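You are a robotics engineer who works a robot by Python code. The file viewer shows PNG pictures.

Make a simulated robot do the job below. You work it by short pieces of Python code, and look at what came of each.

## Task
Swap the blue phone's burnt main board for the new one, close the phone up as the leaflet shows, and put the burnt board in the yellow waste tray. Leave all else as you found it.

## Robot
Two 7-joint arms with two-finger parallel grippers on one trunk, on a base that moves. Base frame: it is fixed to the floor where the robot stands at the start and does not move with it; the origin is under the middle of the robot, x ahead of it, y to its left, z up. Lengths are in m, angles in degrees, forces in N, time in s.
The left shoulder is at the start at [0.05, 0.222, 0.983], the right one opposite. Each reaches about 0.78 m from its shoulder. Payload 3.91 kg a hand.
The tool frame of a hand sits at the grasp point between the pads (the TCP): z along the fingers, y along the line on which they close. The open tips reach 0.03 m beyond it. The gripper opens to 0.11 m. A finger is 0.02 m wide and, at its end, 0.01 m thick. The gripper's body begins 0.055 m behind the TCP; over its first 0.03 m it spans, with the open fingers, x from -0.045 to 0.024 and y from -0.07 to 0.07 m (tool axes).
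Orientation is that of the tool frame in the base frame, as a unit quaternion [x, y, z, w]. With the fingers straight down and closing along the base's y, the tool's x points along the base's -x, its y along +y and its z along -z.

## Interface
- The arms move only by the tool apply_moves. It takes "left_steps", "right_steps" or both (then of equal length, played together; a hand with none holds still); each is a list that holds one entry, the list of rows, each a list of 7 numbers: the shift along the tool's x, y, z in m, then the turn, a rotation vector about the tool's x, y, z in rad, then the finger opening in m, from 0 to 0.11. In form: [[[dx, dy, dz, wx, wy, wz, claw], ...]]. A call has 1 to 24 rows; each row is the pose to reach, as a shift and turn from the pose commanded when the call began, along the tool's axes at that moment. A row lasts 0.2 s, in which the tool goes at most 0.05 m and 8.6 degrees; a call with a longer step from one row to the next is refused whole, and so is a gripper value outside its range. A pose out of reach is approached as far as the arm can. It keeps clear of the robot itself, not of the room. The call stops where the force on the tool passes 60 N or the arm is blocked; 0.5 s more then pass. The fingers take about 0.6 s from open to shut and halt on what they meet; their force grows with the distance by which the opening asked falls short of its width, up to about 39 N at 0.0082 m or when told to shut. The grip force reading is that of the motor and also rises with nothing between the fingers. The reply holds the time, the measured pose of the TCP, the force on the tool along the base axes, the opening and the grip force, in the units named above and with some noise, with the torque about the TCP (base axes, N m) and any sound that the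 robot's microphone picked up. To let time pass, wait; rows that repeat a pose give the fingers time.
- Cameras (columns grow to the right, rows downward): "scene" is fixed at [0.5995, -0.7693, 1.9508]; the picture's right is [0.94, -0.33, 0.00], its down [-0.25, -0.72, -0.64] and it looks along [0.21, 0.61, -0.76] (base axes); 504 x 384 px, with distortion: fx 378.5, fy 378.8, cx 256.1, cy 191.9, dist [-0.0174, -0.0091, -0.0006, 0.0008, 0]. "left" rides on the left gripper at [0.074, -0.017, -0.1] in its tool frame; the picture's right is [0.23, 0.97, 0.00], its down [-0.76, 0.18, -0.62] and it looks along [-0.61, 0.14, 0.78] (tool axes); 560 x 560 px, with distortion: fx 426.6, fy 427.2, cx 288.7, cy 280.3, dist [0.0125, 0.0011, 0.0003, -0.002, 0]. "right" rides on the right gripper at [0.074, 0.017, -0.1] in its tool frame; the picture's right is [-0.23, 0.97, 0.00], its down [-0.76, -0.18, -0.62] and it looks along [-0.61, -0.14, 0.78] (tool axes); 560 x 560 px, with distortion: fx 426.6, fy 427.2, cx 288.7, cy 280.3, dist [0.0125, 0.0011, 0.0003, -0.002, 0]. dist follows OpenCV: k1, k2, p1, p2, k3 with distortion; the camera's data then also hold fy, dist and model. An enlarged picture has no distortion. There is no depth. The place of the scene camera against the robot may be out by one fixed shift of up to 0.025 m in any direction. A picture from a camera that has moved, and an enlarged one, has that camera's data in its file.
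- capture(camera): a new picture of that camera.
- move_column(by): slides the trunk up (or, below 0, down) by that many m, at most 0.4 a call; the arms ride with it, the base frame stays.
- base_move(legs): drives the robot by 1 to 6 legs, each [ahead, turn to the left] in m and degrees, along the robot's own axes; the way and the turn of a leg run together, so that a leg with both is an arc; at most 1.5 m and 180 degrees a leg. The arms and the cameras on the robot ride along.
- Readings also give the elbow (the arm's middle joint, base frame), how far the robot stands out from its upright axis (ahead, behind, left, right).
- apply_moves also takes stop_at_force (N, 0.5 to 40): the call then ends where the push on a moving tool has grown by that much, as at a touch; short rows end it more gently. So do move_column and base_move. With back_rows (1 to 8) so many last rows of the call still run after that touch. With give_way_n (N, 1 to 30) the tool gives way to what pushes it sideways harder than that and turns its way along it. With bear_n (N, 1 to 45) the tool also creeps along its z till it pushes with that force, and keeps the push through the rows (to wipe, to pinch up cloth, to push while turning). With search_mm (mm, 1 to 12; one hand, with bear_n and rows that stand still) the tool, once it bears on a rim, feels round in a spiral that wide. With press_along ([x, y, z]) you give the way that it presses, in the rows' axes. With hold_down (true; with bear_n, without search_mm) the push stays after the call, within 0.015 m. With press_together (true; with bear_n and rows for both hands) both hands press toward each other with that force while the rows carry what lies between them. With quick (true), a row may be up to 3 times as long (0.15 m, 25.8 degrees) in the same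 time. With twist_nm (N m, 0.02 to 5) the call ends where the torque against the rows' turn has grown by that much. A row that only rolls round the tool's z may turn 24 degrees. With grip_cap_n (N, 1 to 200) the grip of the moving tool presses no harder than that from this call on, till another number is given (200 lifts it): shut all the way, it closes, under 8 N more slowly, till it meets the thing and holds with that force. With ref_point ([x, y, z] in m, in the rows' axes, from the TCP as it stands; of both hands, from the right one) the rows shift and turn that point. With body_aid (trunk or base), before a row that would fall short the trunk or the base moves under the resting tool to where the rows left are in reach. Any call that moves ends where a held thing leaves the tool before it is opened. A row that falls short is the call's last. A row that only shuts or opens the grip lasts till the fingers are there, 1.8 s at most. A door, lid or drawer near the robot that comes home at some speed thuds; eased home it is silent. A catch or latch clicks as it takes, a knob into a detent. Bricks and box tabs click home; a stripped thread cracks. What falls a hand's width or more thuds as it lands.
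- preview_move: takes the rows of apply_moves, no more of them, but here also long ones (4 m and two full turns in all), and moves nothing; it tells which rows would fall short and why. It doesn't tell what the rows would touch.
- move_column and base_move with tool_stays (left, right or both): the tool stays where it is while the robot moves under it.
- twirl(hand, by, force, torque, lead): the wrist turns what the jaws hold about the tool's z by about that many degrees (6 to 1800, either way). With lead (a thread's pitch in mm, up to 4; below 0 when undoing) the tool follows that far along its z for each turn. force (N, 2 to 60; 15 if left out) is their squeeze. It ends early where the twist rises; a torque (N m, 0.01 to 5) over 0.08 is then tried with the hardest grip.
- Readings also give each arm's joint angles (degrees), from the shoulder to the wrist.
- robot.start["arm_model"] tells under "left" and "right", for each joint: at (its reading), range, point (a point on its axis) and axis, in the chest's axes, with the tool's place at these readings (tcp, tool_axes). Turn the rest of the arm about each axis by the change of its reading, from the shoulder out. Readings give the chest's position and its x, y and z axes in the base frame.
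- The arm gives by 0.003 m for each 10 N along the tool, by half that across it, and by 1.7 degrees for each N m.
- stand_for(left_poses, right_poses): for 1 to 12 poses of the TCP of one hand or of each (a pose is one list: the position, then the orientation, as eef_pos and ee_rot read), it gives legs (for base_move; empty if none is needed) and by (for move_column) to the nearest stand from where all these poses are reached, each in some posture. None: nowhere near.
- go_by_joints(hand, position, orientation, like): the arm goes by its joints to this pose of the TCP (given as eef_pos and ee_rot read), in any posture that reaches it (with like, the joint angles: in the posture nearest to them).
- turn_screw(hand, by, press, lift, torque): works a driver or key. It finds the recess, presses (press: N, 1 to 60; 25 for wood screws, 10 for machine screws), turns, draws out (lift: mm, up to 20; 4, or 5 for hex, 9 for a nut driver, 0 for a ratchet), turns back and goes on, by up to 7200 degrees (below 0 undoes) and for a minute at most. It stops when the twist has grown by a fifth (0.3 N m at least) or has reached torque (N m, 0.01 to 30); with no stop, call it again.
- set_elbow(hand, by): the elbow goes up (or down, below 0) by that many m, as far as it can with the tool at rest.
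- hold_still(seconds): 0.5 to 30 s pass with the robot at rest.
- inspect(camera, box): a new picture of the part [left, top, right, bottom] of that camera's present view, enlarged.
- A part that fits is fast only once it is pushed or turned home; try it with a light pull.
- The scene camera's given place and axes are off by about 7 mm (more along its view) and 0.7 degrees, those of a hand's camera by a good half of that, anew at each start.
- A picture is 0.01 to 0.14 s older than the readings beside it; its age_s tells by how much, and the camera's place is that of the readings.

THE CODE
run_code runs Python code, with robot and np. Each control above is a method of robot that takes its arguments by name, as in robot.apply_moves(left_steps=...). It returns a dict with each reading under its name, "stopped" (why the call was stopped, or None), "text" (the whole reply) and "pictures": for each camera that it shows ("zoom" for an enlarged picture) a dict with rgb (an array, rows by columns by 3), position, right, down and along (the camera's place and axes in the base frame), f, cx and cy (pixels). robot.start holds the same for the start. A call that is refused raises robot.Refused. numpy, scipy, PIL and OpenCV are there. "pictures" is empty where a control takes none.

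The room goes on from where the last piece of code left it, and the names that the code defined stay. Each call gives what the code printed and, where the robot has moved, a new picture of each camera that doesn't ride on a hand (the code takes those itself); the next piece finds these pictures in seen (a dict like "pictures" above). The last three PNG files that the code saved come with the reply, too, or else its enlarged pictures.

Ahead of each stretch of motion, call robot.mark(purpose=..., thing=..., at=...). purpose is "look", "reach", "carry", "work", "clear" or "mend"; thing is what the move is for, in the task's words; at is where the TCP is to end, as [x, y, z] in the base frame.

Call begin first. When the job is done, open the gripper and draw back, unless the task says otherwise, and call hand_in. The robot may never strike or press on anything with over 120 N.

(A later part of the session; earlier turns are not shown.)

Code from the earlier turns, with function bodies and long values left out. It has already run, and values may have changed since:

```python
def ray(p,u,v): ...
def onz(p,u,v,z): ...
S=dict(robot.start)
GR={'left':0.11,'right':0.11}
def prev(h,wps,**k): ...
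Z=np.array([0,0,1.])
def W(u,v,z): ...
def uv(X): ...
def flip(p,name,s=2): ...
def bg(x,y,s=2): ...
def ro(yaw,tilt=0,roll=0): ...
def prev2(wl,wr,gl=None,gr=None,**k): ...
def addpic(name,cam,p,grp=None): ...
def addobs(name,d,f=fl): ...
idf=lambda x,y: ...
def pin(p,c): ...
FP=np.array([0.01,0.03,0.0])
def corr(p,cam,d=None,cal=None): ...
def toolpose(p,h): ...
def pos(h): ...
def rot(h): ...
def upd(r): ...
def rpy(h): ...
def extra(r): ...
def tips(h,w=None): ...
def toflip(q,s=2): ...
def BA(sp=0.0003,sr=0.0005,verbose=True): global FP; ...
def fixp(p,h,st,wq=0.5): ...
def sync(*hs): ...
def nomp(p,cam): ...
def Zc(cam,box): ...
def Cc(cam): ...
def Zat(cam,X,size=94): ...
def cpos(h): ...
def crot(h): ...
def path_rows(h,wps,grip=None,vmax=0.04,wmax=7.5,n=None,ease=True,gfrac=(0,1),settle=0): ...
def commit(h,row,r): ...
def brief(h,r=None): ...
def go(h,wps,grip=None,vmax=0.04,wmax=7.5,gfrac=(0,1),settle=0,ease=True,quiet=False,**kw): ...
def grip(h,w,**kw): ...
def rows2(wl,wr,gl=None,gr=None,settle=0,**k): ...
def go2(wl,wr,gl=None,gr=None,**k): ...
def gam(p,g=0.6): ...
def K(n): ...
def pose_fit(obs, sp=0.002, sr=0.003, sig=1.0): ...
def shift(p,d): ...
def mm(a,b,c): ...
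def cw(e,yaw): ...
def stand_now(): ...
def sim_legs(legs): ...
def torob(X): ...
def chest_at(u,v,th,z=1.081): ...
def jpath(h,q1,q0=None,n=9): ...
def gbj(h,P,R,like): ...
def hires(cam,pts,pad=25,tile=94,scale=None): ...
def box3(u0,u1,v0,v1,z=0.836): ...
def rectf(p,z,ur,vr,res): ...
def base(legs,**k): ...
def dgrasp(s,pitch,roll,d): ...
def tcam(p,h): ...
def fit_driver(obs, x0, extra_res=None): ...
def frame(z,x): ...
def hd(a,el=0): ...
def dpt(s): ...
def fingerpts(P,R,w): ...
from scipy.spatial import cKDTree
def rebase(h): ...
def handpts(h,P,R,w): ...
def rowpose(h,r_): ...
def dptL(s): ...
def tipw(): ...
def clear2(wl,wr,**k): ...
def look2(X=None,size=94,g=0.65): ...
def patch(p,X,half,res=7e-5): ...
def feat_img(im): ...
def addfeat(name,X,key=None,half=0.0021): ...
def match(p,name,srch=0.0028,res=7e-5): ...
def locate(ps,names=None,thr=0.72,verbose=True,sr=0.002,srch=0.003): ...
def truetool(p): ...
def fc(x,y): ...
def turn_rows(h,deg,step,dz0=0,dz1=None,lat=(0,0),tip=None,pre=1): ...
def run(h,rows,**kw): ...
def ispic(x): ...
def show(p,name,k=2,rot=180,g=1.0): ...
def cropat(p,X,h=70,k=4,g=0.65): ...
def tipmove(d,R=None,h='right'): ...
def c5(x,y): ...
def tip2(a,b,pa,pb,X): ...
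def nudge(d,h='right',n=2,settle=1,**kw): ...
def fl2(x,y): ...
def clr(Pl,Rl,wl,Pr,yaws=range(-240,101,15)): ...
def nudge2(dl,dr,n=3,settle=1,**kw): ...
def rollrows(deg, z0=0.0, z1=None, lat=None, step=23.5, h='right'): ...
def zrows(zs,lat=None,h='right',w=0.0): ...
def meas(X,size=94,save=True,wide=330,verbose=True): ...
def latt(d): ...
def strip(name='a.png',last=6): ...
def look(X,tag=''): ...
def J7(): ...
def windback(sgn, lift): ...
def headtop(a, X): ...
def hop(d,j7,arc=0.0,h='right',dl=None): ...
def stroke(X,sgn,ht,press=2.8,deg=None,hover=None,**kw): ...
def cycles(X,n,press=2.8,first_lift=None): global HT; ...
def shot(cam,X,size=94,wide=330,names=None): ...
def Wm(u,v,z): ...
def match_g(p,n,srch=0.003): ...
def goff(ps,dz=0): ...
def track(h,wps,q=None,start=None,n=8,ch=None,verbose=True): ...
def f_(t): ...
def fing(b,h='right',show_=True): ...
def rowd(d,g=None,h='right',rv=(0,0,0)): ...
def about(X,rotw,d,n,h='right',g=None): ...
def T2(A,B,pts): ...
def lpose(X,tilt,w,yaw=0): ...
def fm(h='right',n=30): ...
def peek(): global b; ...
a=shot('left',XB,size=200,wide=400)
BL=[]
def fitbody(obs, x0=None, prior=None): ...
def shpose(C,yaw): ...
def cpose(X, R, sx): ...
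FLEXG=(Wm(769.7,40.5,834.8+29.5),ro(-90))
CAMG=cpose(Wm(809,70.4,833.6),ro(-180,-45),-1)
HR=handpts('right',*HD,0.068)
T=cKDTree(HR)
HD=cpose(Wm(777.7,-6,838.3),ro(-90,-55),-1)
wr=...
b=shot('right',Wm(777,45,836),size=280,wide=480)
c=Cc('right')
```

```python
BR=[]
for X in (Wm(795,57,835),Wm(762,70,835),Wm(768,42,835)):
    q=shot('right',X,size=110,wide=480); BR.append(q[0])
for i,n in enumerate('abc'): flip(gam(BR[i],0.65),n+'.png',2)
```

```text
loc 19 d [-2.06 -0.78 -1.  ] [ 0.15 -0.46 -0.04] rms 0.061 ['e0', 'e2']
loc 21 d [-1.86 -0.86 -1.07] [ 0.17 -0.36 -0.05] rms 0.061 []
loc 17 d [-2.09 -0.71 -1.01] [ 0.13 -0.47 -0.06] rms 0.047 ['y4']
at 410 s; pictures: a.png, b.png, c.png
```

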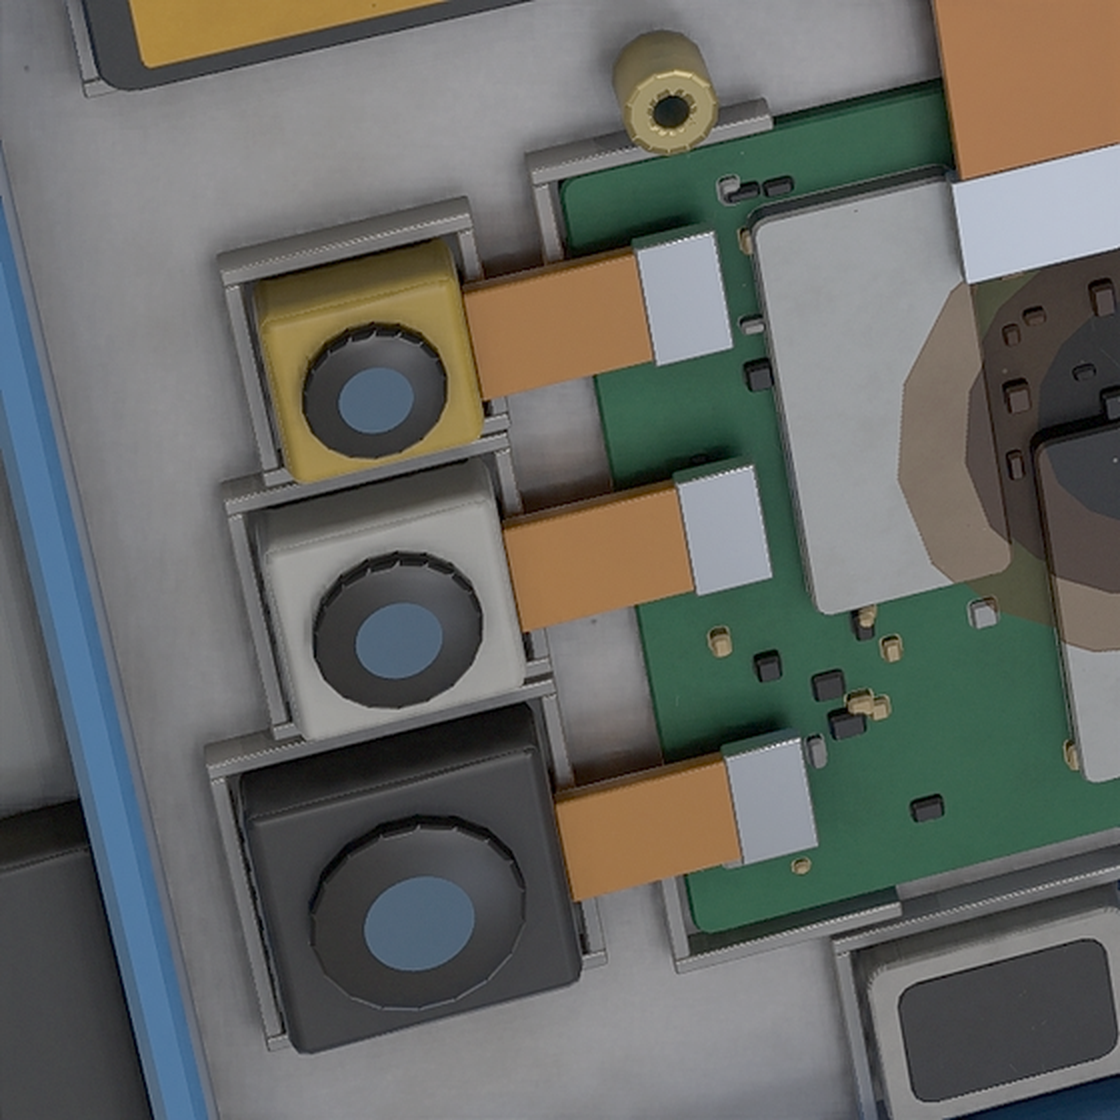

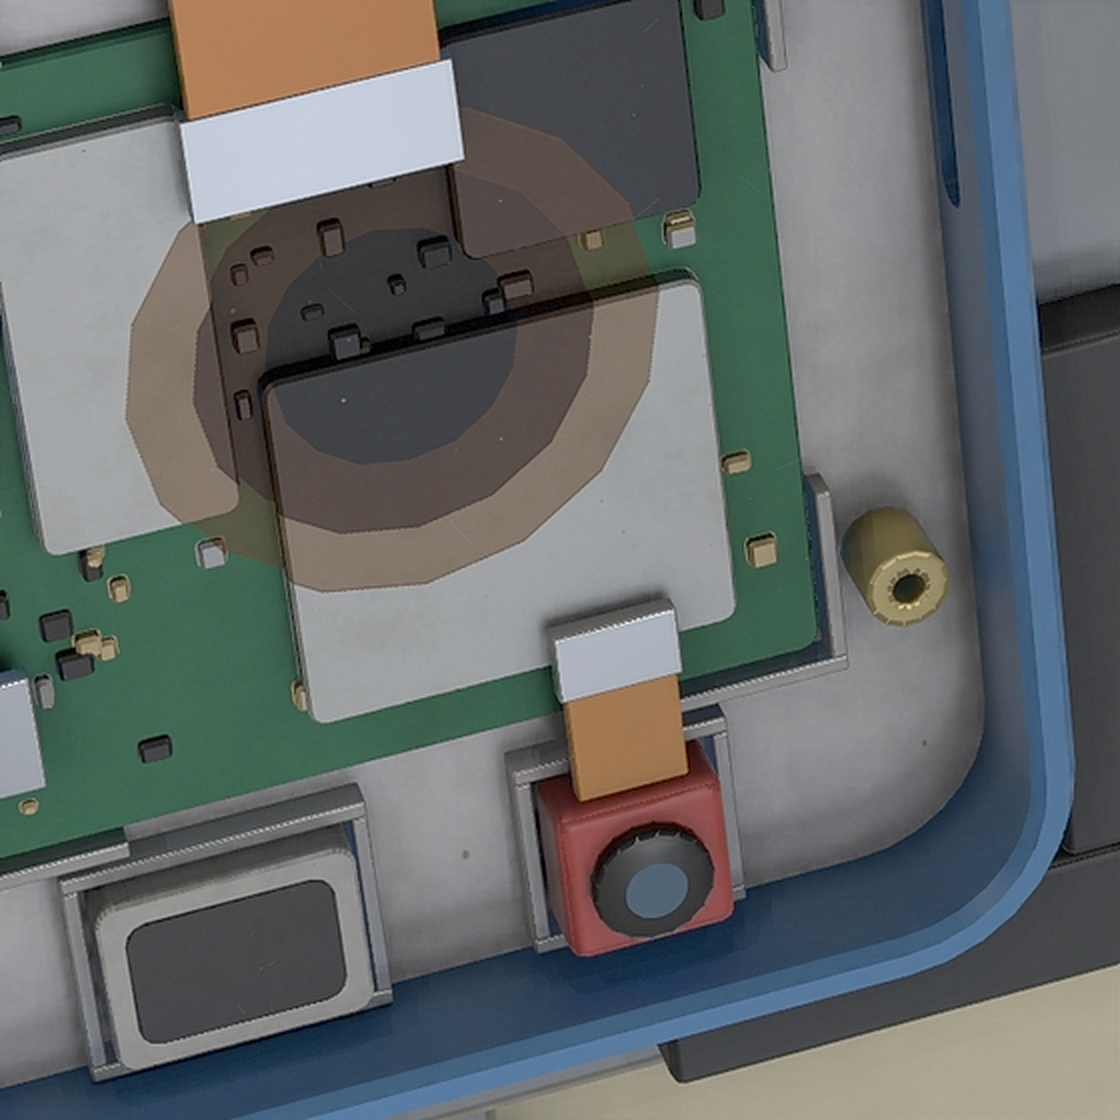

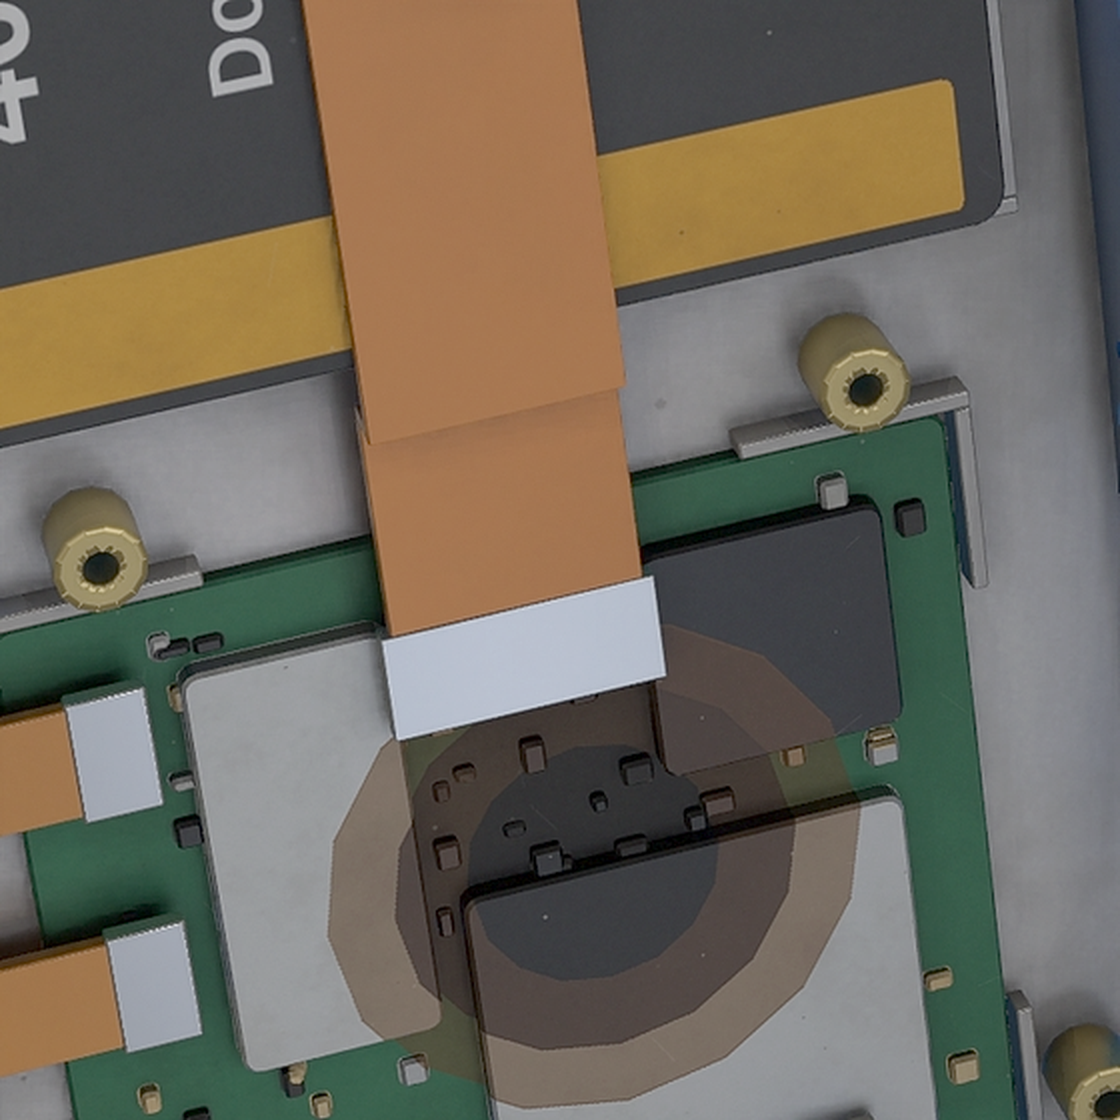

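```python
G={}
G.update(T2(BL[0],BR[0],{
'pM++':((209,571),(742,865)),'pM+-':((328,579),(724,754)),'pM-+':((207,607),(818,846)),'pM--':((327,614),(800,739)),
'pW++':((500,596),(696,595)),'pW--':((620,640),(752,466)),'pY++':((738,616),(657,365)),'pY--':((861,662),(713,232)),
'pF++':((765,779),(968,283)),'pF+-':((872,784),(951,183)),
'lM':((277,393),(419,924)),'lW':((556,433),(398,641)),'lY':((786,462),(376,400)),'boss3':((988,662),(671,111)),
'tM+':((220,490),(577,902)),'tM-':((324,497),(557,801)),'bd++':((103,574),(696,934)),'rib++':((84,550),(678,972)),
'Y++':((698,438),(293,486)),'Y+-':((860,449),(260,321)),'Y--':((866,521),(459,281)),
'W++':((455,398),(305,742)),'W+-':((648,411),(266,552)),'W--':((654,497),(497,497)),
'M++':((153,343),(297,1055)),'M+-':((402,361),(249,821)),'M-+':((147,461),(584,978)),'M--':((402,478),(542,747)),
'ribM':((116,517),(607,963)),'ribY':((887,586),(471,213)),'gold':((151,628),(801,866))}))
G.update(T2(BL[1],BR[1],{'lR':((207,543),(657,891)),'boss1':((448,796),(909,587)),'pR++':((429,560),(562,701)),'pR--':((503,645),(674,610)),
'R++':((124,511),(574,958)),'R+-':((300,524),(558,817)),'R-+':((110,598),(735,917)),'R--':((294,614),(720,778)),
'can++':((461,439),(313,724)),'can-+':((444,705),(738,615)),'can--':((867,740),(701,277)),'speck':((820,511),(343,400)),'bd-+':((358,773),(816,642)),'rib-+':((326,786),(848,666))}))
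G.update(T2(BL[0],BR[2],{'pF-+':((779,930),(666,676)),'pF--':((893,940),(652,576)),'boss2':((1066,1096),(866,388))}))
for k,p,z in(('bd--',(941,417),0.8333),('ris+',(368,445),0.8372),('ris-',(624,386),0.8372)): print(k,(uv(onz(BR[2],*fl2(*p),z))*1000).round(2))
print('bd+-',(uv(onz(BR[0],*fl2(561,180),0.8333))*1000).round(2))
```

```text
pM++ [788.94  73.48 835.37] 0.1
pM+- [788.93  67.67 835.46] 0.2
pM-+ [785.55  73.45 835.47] 0.1
pM-- [785.59  67.7  835.63] 0.1
pW++ [788.93  59.39 835.43] 0.1
pW-- [785.7   53.69 835.6 ] 0.1
pY++ [788.93  47.86 835.51] 0.1
pY-- [785.71  42.17 835.6 ] 0.1
pF++ [775.39  47.39 835.47] 0.1
pF+- [775.52  42.44 835.61] 0.1
lM [803.01  70.71 837.35] 0.1
lW [801.57  56.63 837.35] 0.1
lY [800.59  45.09 837.43] 0.1
boss3 [786.59  36.05 835.71] 0.1
tM+ [796.26  73.19 835.47] 0.1
tM- [796.35  67.97 835.48] 0.2
bd++ [791.35  78.53 833.05] 0.1
rib++ [792.43  79.61 833.71] 0.1
Y++ [804.6   49.14 836.  ] 0.1
Y+- [804.56  40.94 836.28] 0.1
Y-- [796.46  41.15 836.78] 0.3
W++ [806.24  61.5  836.05] 0.1
W+- [806.2   51.67 836.38] 0.1
W-- [796.59  51.62 836.91] 0.4
M++ [809.27  77.09 835.91] 0.2
M+- [809.12  64.32 836.36] 0.0
M-+ [796.67  76.74 836.3 ] 0.3
M-- [796.6   64.18 836.76] 0.3
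ribM [795.45  78.17 833.83] 0.1
ribY [795.38  39.85 833.91] 0.2
gold [786.29  75.98 833.49] 0.1
lR [759.34  85.5  837.27] 0.1
boss1 [745.77  74.32 835.6 ] 0.1
pR++ [762.17  75.89 835.36] 0.1
pR-- [756.59  72.5  835.4 ] 0.0
R++ [763.16  89.38 835.77] 0.1
R+- [763.13  81.59 835.88] 0.2
R-+ [755.7   89.12 836.41] 0.3
R-- [755.7   81.3  836.48] 0.3
can++ [773.25  74.85 834.17] 0.1
can-+ [753.41  74.71 834.27] 0.2
can-- [753.49  56.76 834.41] 0.2
speck [769.94  58.51 834.39] 0.1
bd-+ [749.62  78.06 833.26] 0.2
rib-+ [748.3   79.4  833.56] 0.1
pF-+ [763.65  47.4  835.5 ] 0.2
pF-- [763.7   42.41 835.52] 0.1
boss2 [753.59  35.88 835.58] 0.2
bd-- [749.72  39.28 833.3 ]
ris+ [775.07  32.18 837.2 ]
ris- [764.18  32.11 837.2 ]
bd+- [791.37  39.47 833.3 ]
at 410 s; pictures: none, as the robot has not moved
```

```python
robot.mark(purpose='work',thing='blue phone, held down by its rims',at=[float(x) for x in HD[0]])
nudge(mm(-3.5,-0.5,-7),n=3,settle=0)
b=shot('right',Wm(777,45,836),size=280,wide=480); c=fing(b[0])
```

```text
right t 410.5 uvz [ 0.7771 -0.0237  0.8658] err [2.9 1.4 1.7] ytr [-90.32 -54.89  -0.05] F [ 0.3 -0.3  0.6] w 0.0683 ff 0.0 J [  66   37  -86  118 -145   43   43] stop None
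  M [-0.01, 0.02, 0.01]
loc 30 d [-0.59 -1.17 -0.2 ] [ 0.26 -0.48 -0.05] rms 0.056 ['y4', 'e0', 'e2']
pad corners [[812.02, 4.98, 856.83], [812.08, -6.06, 841.01], [743.72, 5.42, 856.27], [743.78, -5.62, 840.46]] mid [777.9   -0.32 848.64]
at 411 s; pictures: scene, 1491_zoom.png, 1492_zoom.png
```

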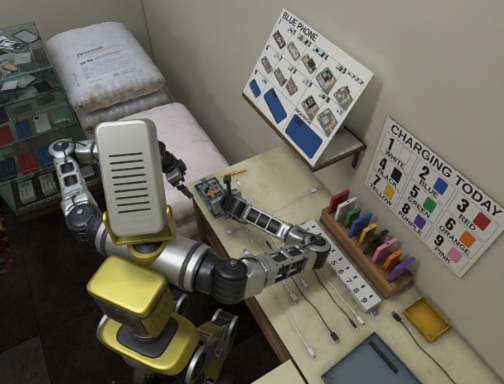

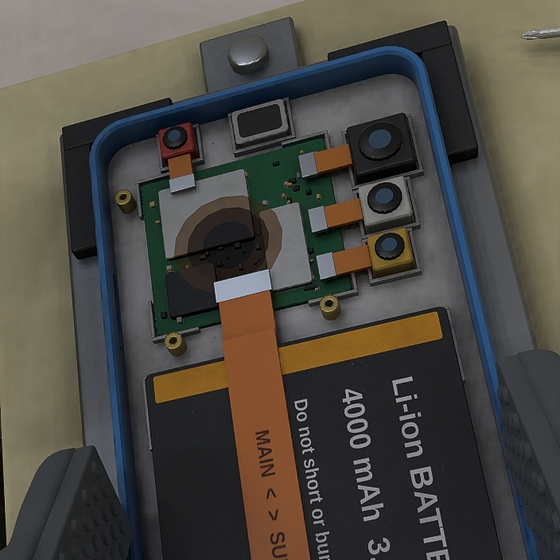

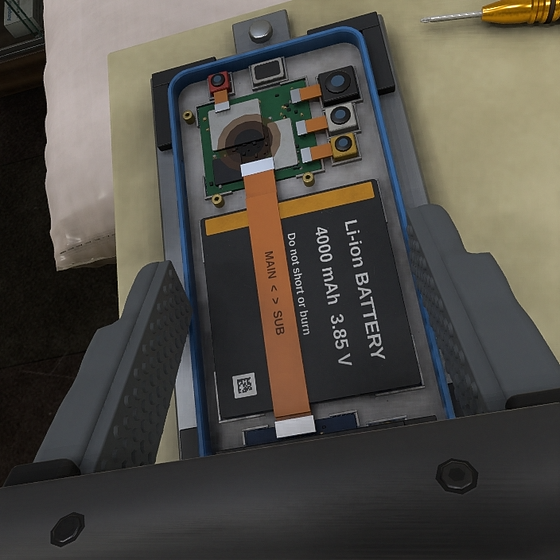

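```python
def bear(h,F,n=3,d=-Z,**kw):
    pa=[float(x) for x in rot(h).inv().apply(d)]
    r=upd(robot.apply_moves(**{h+'_steps':[[[0,0,0,0,0,0,GR[h]]]*n]},bear_n=F,press_along=pa,**kw)); rebase(h); brief(h); extra(r); return r
bear('right',7,hold_down=True)
rebase('left')
FLEXG=(Wm(769.6,40.8,834.5+29.5),ro(-90+0.33))
wl=[(W(0.735,0.075,0.912),ro(-52,8)),(FLEXG[0]+mm(0,5,24),FLEXG[1]),(FLEXG[0]+mm(0,0,8),FLEXG[1],0.015)]
clear2(wl,[(cpos('right'),None)],gl=0.015); prev('left',wl,grip=0.015)
```

```text
right t 411.3 uvz [ 0.777  -0.023   0.8636] err [0. 0. 0.] ytr [-90.17 -55.51   0.05] F [0.8 0.1 7.5] w 0.0683 ff 0.0 J [  65   37  -86  118 -147   42   43] stop None
  > left_mean force: [0.16, 0.19, -0.08]
  > right_mean force: [0.25, 0.29, 3.01]
  > right_still pressing with: 7
[(0.044, 0.875), (0.046, 0.877), (0.048, 0.878), (0.048, 0.879), (0.048, 0.88), (0.048, 0.881), (0.046, 0.88), (0.042, 0.877), (0.038, 0.873), (0.033, 0.867), (0.029, 0.86), (0.02, 0.85), (0.013, 0.842)]
13 every row is in reach
at 411 s; pictures: scene
```

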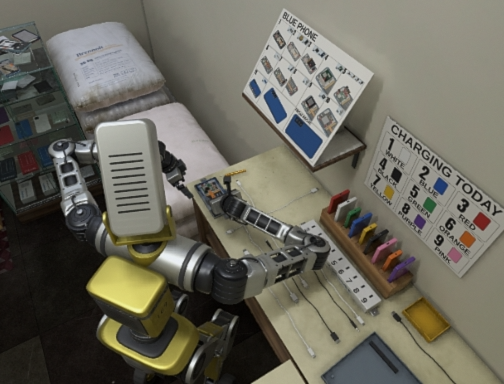

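```python
def closest(pl,wl_,pr=None,wr_=None):
    pr=pr or (pos('right'),rot('right')); HR=handpts('right',*pr,wr_ or S['right_grip_width']); HL=handpts('left',*pl,wl_)
    d,i=cKDTree(HR).query(HL); j=d.argmin(); print('min',d[j].round(4),'L',(pl[1].inv().apply(HL[j]-pl[0])*1000).round(),'R',(pr[1].inv().apply(HR[i[j]]-pr[0])*1000).round())
closest(FLEXG,0.015); closest((FLEXG[0]+mm(0,0,8),FLEXG[1]),0.015)
```

```text
min 0.0238 L [-10. -23.   6.] R [ 10. -34.  30.]
min 0.025 L [-10. -18.  18.] R [ 10. -34.  30.]
at 411 s; pictures: none, as the robot has not moved
```

```python
robot.mark(purpose='reach',thing='flex cable on the burnt board',at=[float(x) for x in FLEXG[0]])
go('left',wl,grip=0.0155,gfrac=(0.1,0.8)); brief('right')
def both(X,sl=130,sr=110):
    global a,b
    a=shot('left',X,size=sl,wide=480); b=shot('right',X,size=sr,wide=480)
    flip(gam(a[0],0.65),'a.png',2); flip(gam(b[0],0.65),'b.png',2); return fing(a[0],'left')
c=both(Wm(769.6,40,838),170,130)
```

```text
left t 414.3 uvz [0.7701 0.0402 0.8726] err [ 0.5 -0.6  0.6] ytr [-89.76   0.23   0.05] F [-0.  -0.6  0.2] w 0.0155 ff 0.0 J [ 93  24 -97  89  93 -84 -62] stop None
  > right_still pressing with: 7
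right t 414.3 uvz [ 0.7773 -0.0226  0.8636] err [0.3 0.4 0. ] ytr [-90.17 -55.51   0.04] F [ 0.6 -1.   6.3] w 0.0683 ff 0.1 J [  66   37  -86  118 -146   43   43] stop None
loc 6 d [ 0.12 -0.1   1.16] [ 0.04  0.   -0.04] rms 0.027 []
loc 14 d [ 0.34 -1.02 -0.17] [ 0.07 -0.03  0.1 ] rms 0.028 []
pad corners [[777.91, 49.68, 844.16], [777.98, 30.39, 844.22], [762.41, 49.62, 844.14], [762.48, 30.33, 844.21]] mid [770.2   40.01 844.18]
at 414 s; pictures: scene, a.png, b.png
```

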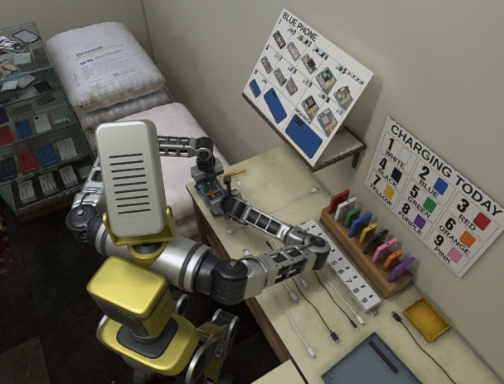

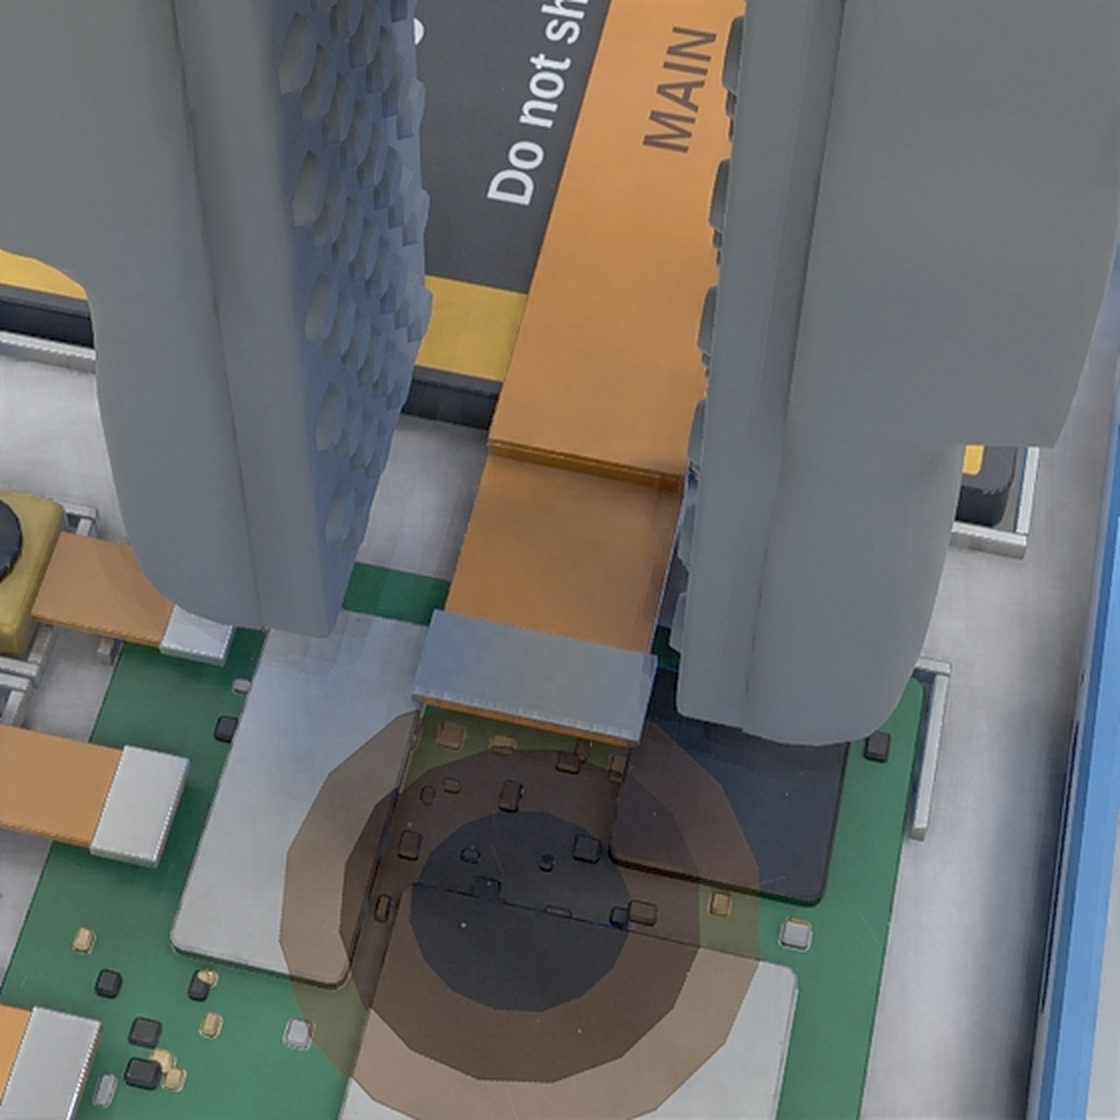

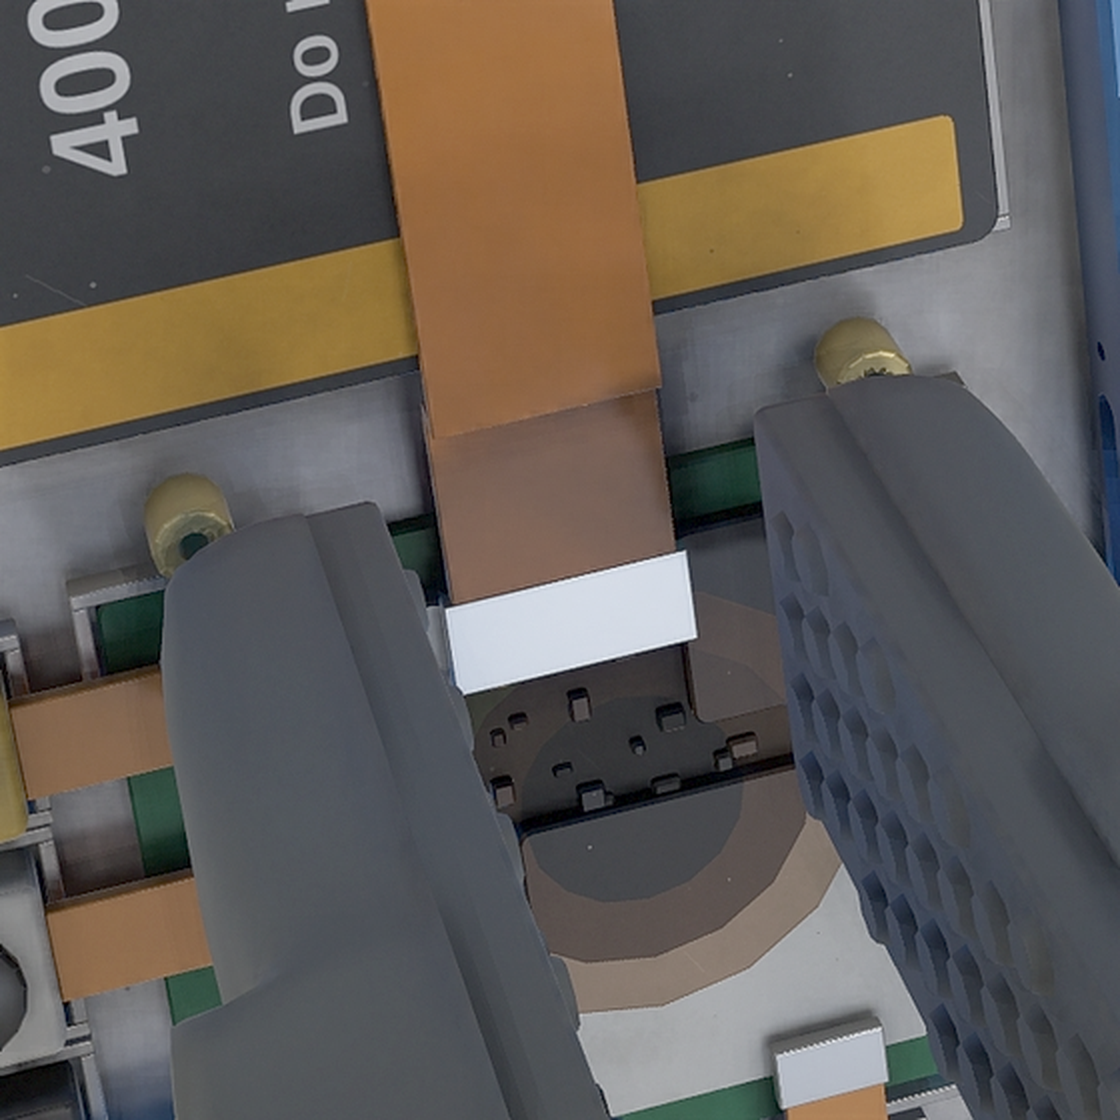

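```python
Pt,Rt=truetool(a[0]); w=S['left_grip_width']
def ontool(p,px,axis,val,PR):
    o,d=ray(p,*fl2(*px)); o=PR[1].inv().apply(o-PR[0]); d=PR[1].inv().apply(d); return (o+d*(val-o[axis])/d[axis])*1000
for px in[(680,710),(745,728),(800,743),(850,742),(885,722),(905,690),(925,620),(945,500),(960,446),(1056,446),(328,637),(262,629),(205,618),(160,590),(135,545),(110,450)]:
    t=ontool(a[0],px,0,0.0096,(Pt,Rt)); print(px,'thick',round(abs(t[1])-w*500,2),'z',t[2].round(2))
print()
for px in[(757,410),(828,390),(890,376),(945,378),(985,402),(1020,445),(1060,510),(376,503),(305,515),(245,527),(195,552),(168,585),(160,660)]:
    t=ontool(b[0],px,0,-0.0096,(Pt,Rt)); print(px,'thick',round(abs(t[1])-w*500,2),'z',t[2].round(2))
```

```text
(680, 710) thick 1.14 z 29.38
(745, 728) thick 4.35 z 29.81
(800, 743) thick 7.06 z 30.15
(850, 742) thick 9.37 z 28.96
(885, 722) thick 10.77 z 26.23
(905, 690) thick 11.33 z 22.76
(925, 620) thick 11.49 z 16.08
(945, 500) thick 11.16 z 6.02
(960, 446) thick 11.25 z 1.81
(1056, 446) thick 14.89 z 0.48
(328, 637) thick 0.97 z 29.56
(262, 629) thick 4.39 z 30.19
(205, 618) thick 7.35 z 30.31
(160, 590) thick 9.49 z 28.37
(135, 545) thick 10.33 z 24.32
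(110, 450) thick 10.59 z 15.81

(757, 410) thick 1.39 z 30.19
(828, 390) thick 4.81 z 30.45
(890, 376) thick 7.73 z 30.41
(945, 378) thick 9.93 z 29.29
(985, 402) thick 10.88 z 26.81
(1020, 445) thick 11.08 z 23.15
(1060, 510) thick 10.88 z 18.09
(376, 503) thick 0.73 z 29.88
(305, 515) thick 3.88 z 30.22
(245, 527) thick 6.55 z 30.37
(195, 552) thick 8.96 z 29.39
(168, 585) thick 10.46 z 27.46
(160, 660) thick 11.58 z 22.41
at 414 s; pictures: none, as the robot has not moved
```

```python
def cornerof(p,h='left',sx=1):
    P,R=truetool(p); return uv(P+R.apply([sx*FP[0],0,FP[1]]))*1000
Rf=ro(-90+0.33,22)
d0=Wm(*c.mean(0))-(pos('left')+rot('left').apply([0,0,FP[1]]))   # true minus read
Pf,_=cpose(Wm(769.6,33.0,838.5),Rf,1)
rebase('left')
go('left',[(Pf-d0+mm(0,0,3),Rf),(Pf-d0,Rf,0.006)],settle=0)
c=both(Wm(769.6,33,837),150,110); print('corner',cornerof(a[0]).round(2))
```

```text
left t 415.6 uvz [0.77   0.0361 0.8693] err [0.5 1.  0.9] ytr [-89.83  21.69   0.12] F [0.8 0.9 0.1] w 0.0155 ff 0.0 J [ 85  28 -89  82 106 -82 -75] stop None
  > right_still pressing with: 7
loc 6 d [ 0.08 -1.27 -0.12] [ 0.06  0.04 -0.21] rms 0.022 []
loc 13 d [ 0.26 -0.99 -0.18] [ 0.05 -0.05  0.1 ] rms 0.013 []
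pad corners [[777.43, 32.93, 838.06], [777.4, 15.0, 845.17], [761.93, 32.94, 838.04], [761.9, 15.01, 845.15]] mid [769.67  23.97 841.61]
corner [769.68  32.93 838.05]
at 416 s; pictures: scene, a.png, b.png
```

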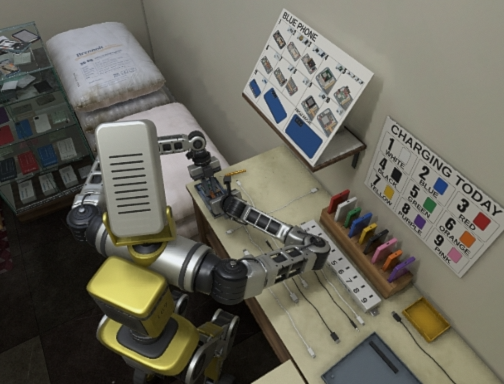

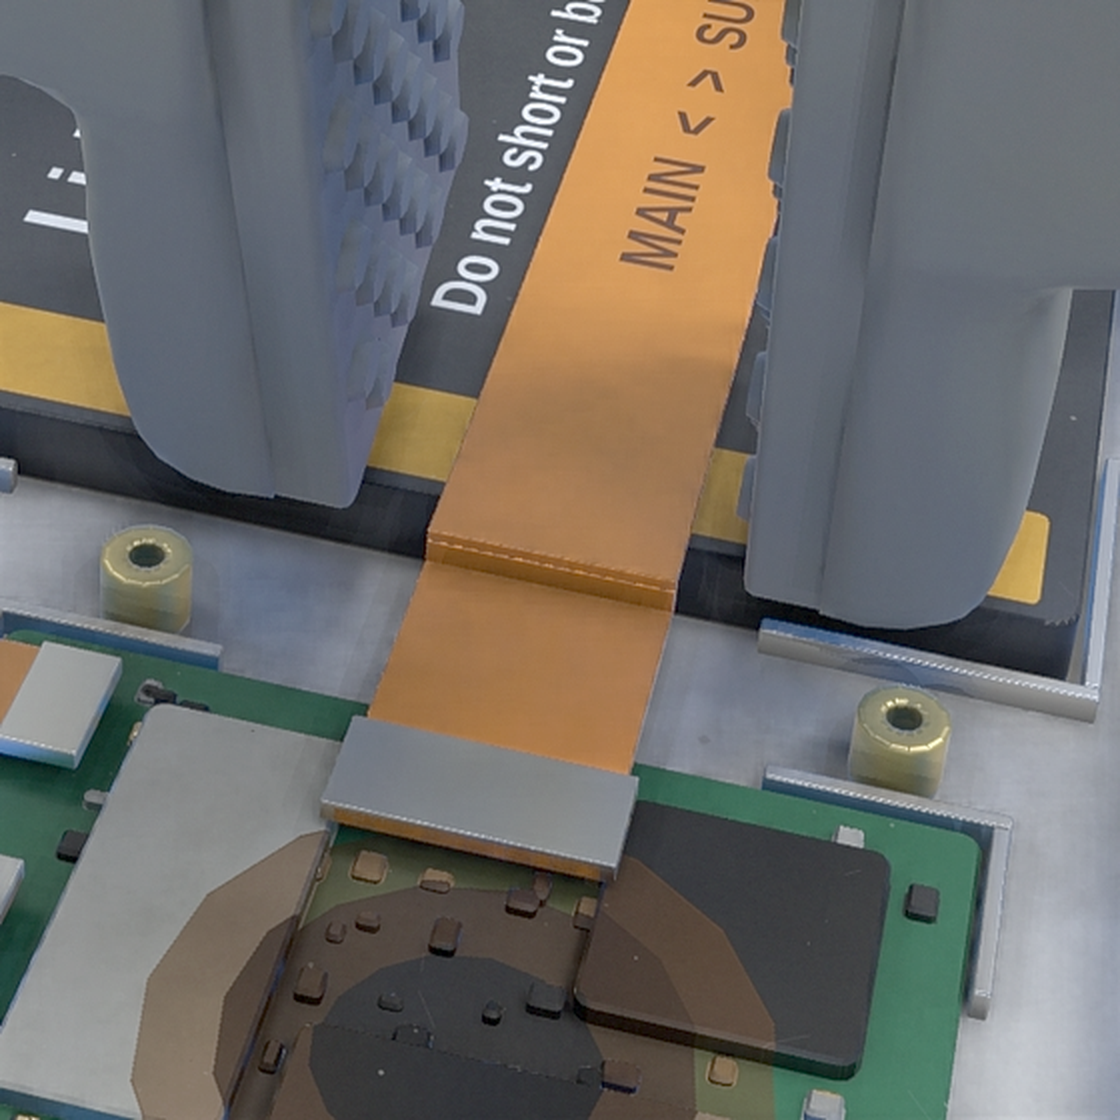

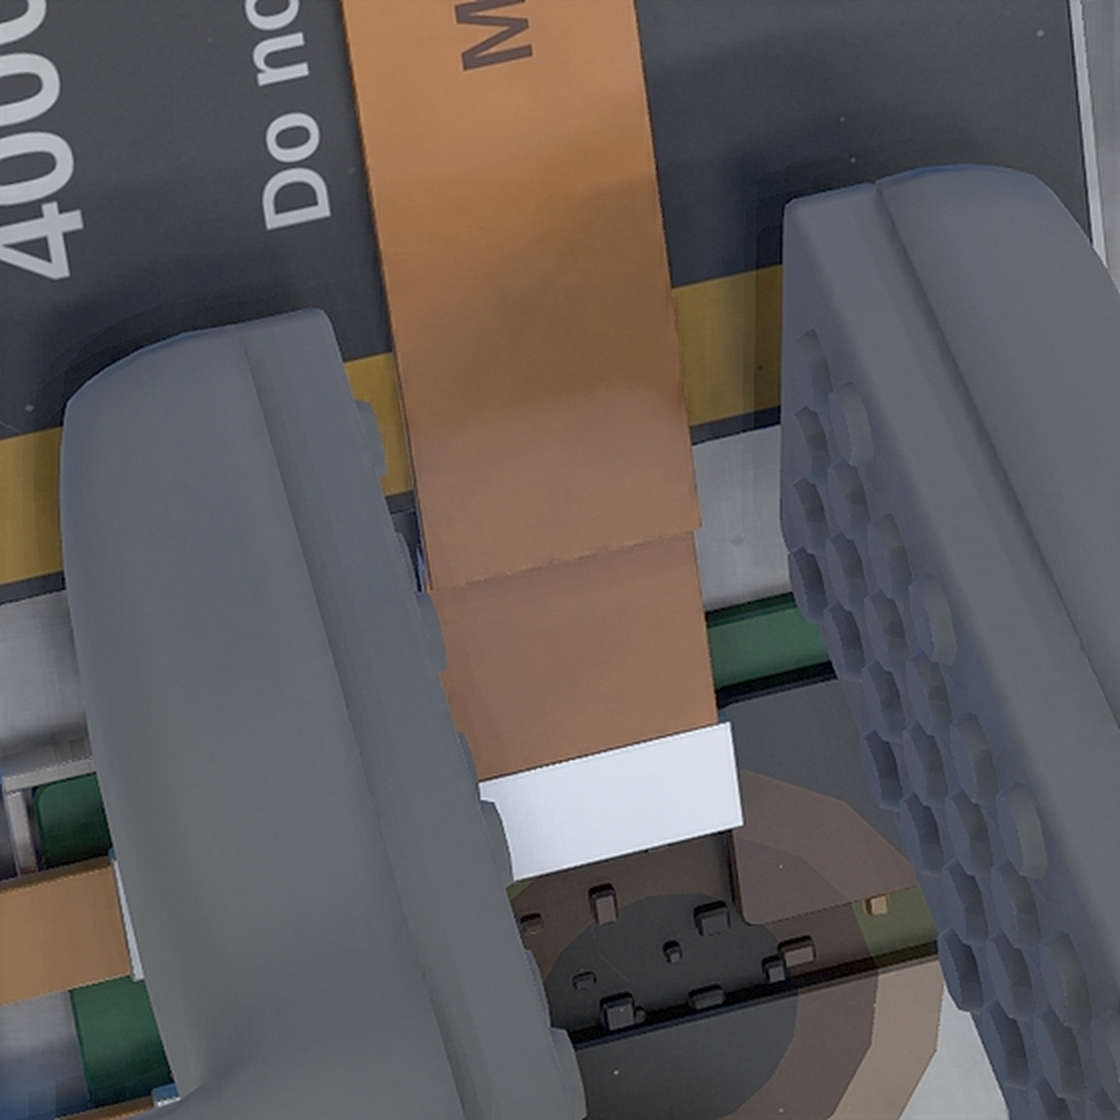

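```python
nudge(mm(0,0.2,-4.2),'left',n=6,settle=1,stop_at_force=2)
c=both(Wm(769.6,33,837),150,110); print('corner',cornerof(a[0]).round(2))
```

```text
CMD reset left
left t 417.5 uvz [0.7704 0.0349 0.8665] err [0. 0. 0.] ytr [-89.81  21.98  -0.16] F [ 0.2 -0.7  0.2] w 0.0155 ff 0.1 J [ 84  28 -89  81 107 -82 -76] stop stopped in row 7 (left hand): the force on the tool changed by as much as was asked; the commanded pose now lies on the row's line, as far along as the tool got
  > right_still pressing with: 7
  > stopped in row 7 (left hand): the force on the tool changed by as much as was asked; the commanded pose now lies on the row's line, as far along as the tool got
  M [0.01, 0.0, 0.0]
loc 5 d [-0.32 -0.2   0.33] [ 0.    0.01 -0.02] rms 0.009 []
loc 13 d [ 0.36 -0.85 -0.1 ] [ 0.04 -0.04  0.06] rms 0.012 []
pad corners [[777.64, 32.63, 835.81], [777.71, 14.74, 843.03], [762.14, 32.59, 835.85], [762.21, 14.7, 843.07]] mid [769.93  23.67 839.44]
corner [769.89  32.61 835.83]
at 418 s; pictures: scene, a.png, b.png
```

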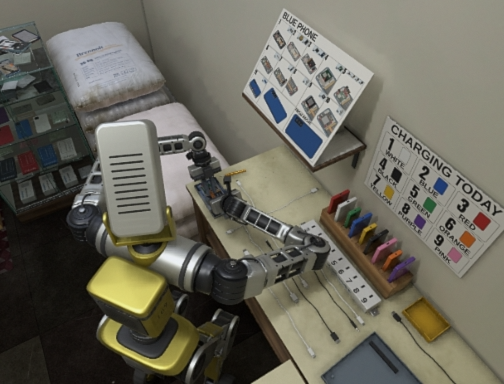

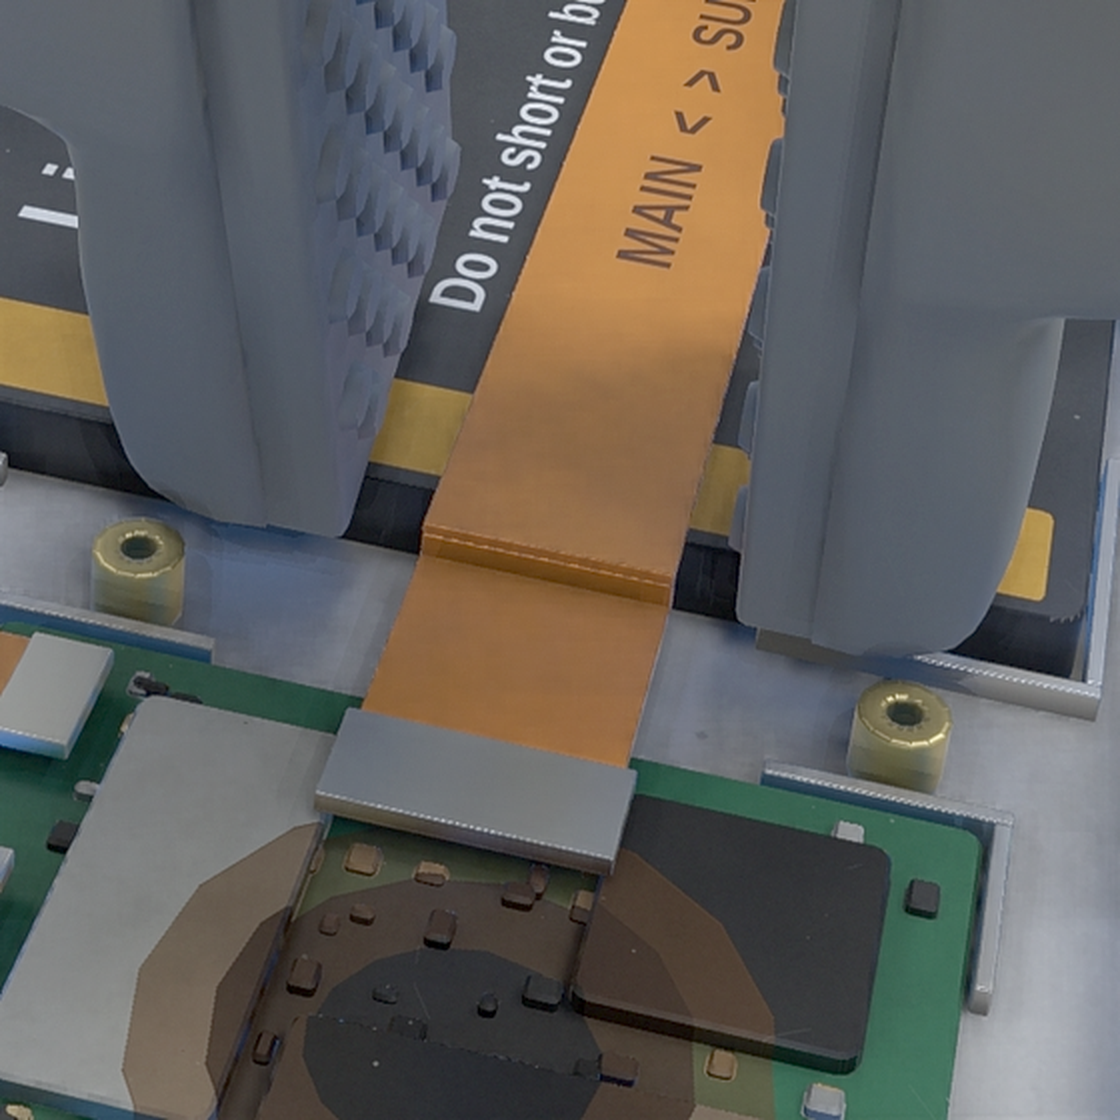

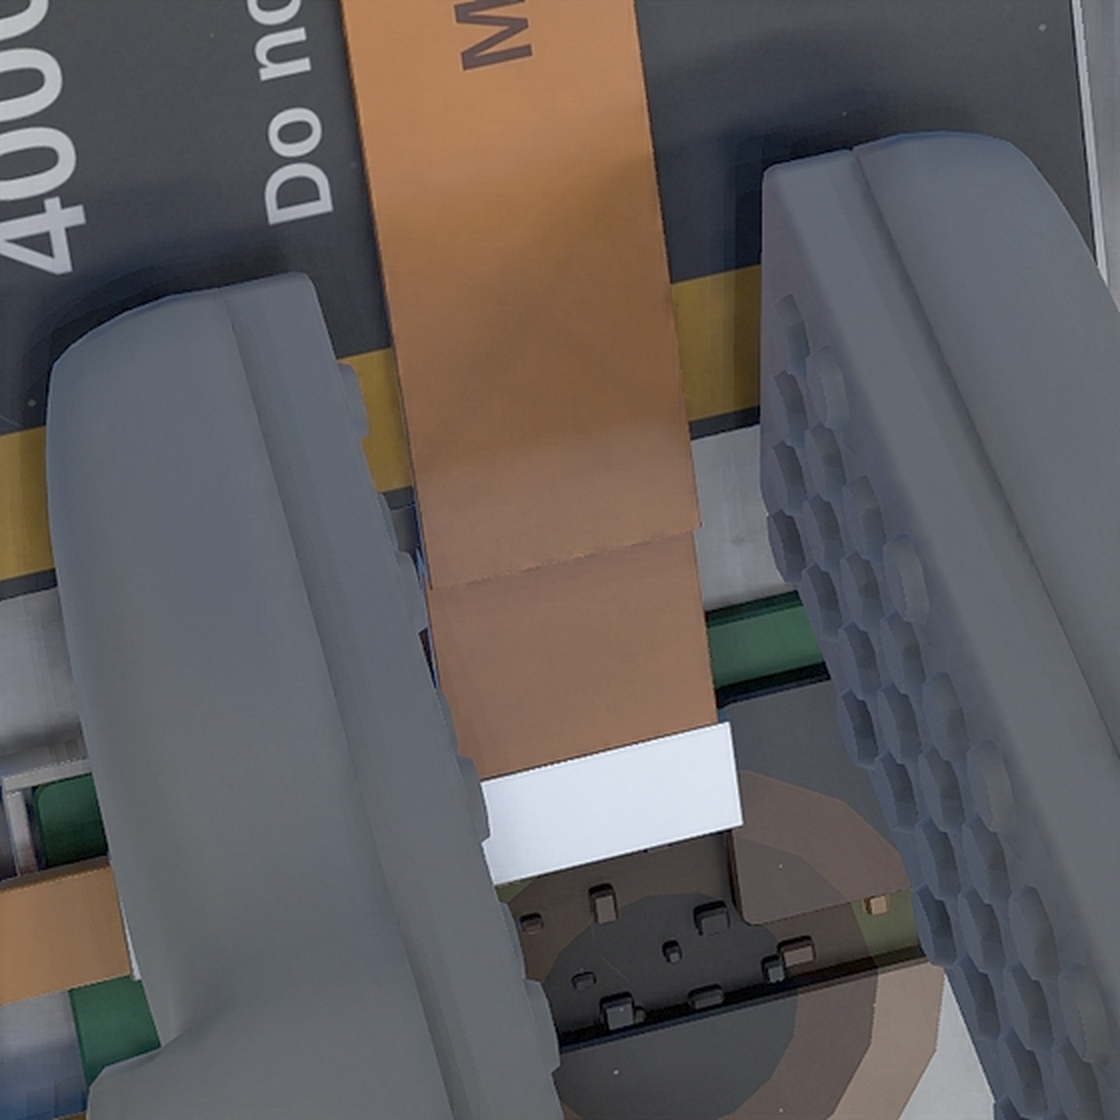

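```python
run('left',[rowd(np.zeros(3),g,'left') for g in (0.0120,0.0080,0.0080,0.0080)])
robot.mark(purpose='work',thing='flex cable, to unplug it',at=[float(x) for x in pos('left')+mm(0,0,6)])
nudge(mm(0,0,2.2),'left',n=3,settle=2); brief('right')
c=both(Wm(769.6,30,837),190,300); print('corner',cornerof(a[0]).round(2))
```

```text
left t 418.5 uvz [0.7702 0.0347 0.8666] err [-0.1 -0.2  0.1] ytr [-89.9   22.    -0.16] F [-1.6 -3.2  2.2] w 0.0105 ff 12.8 J [ 84  28 -89  81 107 -82 -76] stop None
  > left_mean force: [-0.86, -0.88, 0.8]
  > right_mean force: [0.02, 0.44, 6.87]
  > right_still pressing with: 7
  M [-0.06, 0.01, -0.03]
left t 419.6 uvz [0.7694 0.0361 0.8696] err [-1.   1.2  0.9] ytr [-89.83  21.9   -0.03] F [-0.1 -0.1 -0.4] w 0.0105 ff 13.3 J [ 85  28 -89  81 107 -82 -75] stop None
  > left_mean force: [-0.12, -0.4, 0.03]
  > right_mean force: [-0.05, 0.12, 7.08]
  > right_still pressing with: 7
  > heard: pop
  M [0.01, 0.01, 0.02]
right t 419.6 uvz [ 0.7772 -0.0227  0.8635] err [ 0.2  0.3 -0.1] ytr [-90.18 -55.64   0.01] F [-0.5 -0.1  7.8] w 0.0683 ff 0.0 J [  65   37  -86  118 -146   42   43] stop None
loc 7 d [ 0.02 -1.3  -0.68] [ 0.01 -0.    0.22] rms 0.024 []
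loc 22 d [ 0.77 -0.87 -0.13] [ 0.05 -0.05  0.17] rms 0.033 []
pad corners [[775.02, 32.86, 837.9], [775.14, 14.96, 845.09], [764.52, 32.79, 837.91], [764.64, 14.89, 845.1]] mid [769.83  23.88 841.5 ]
corner [769.77  32.83 837.9 ]
at 420 s; pictures: scene, a.png, b.png
```

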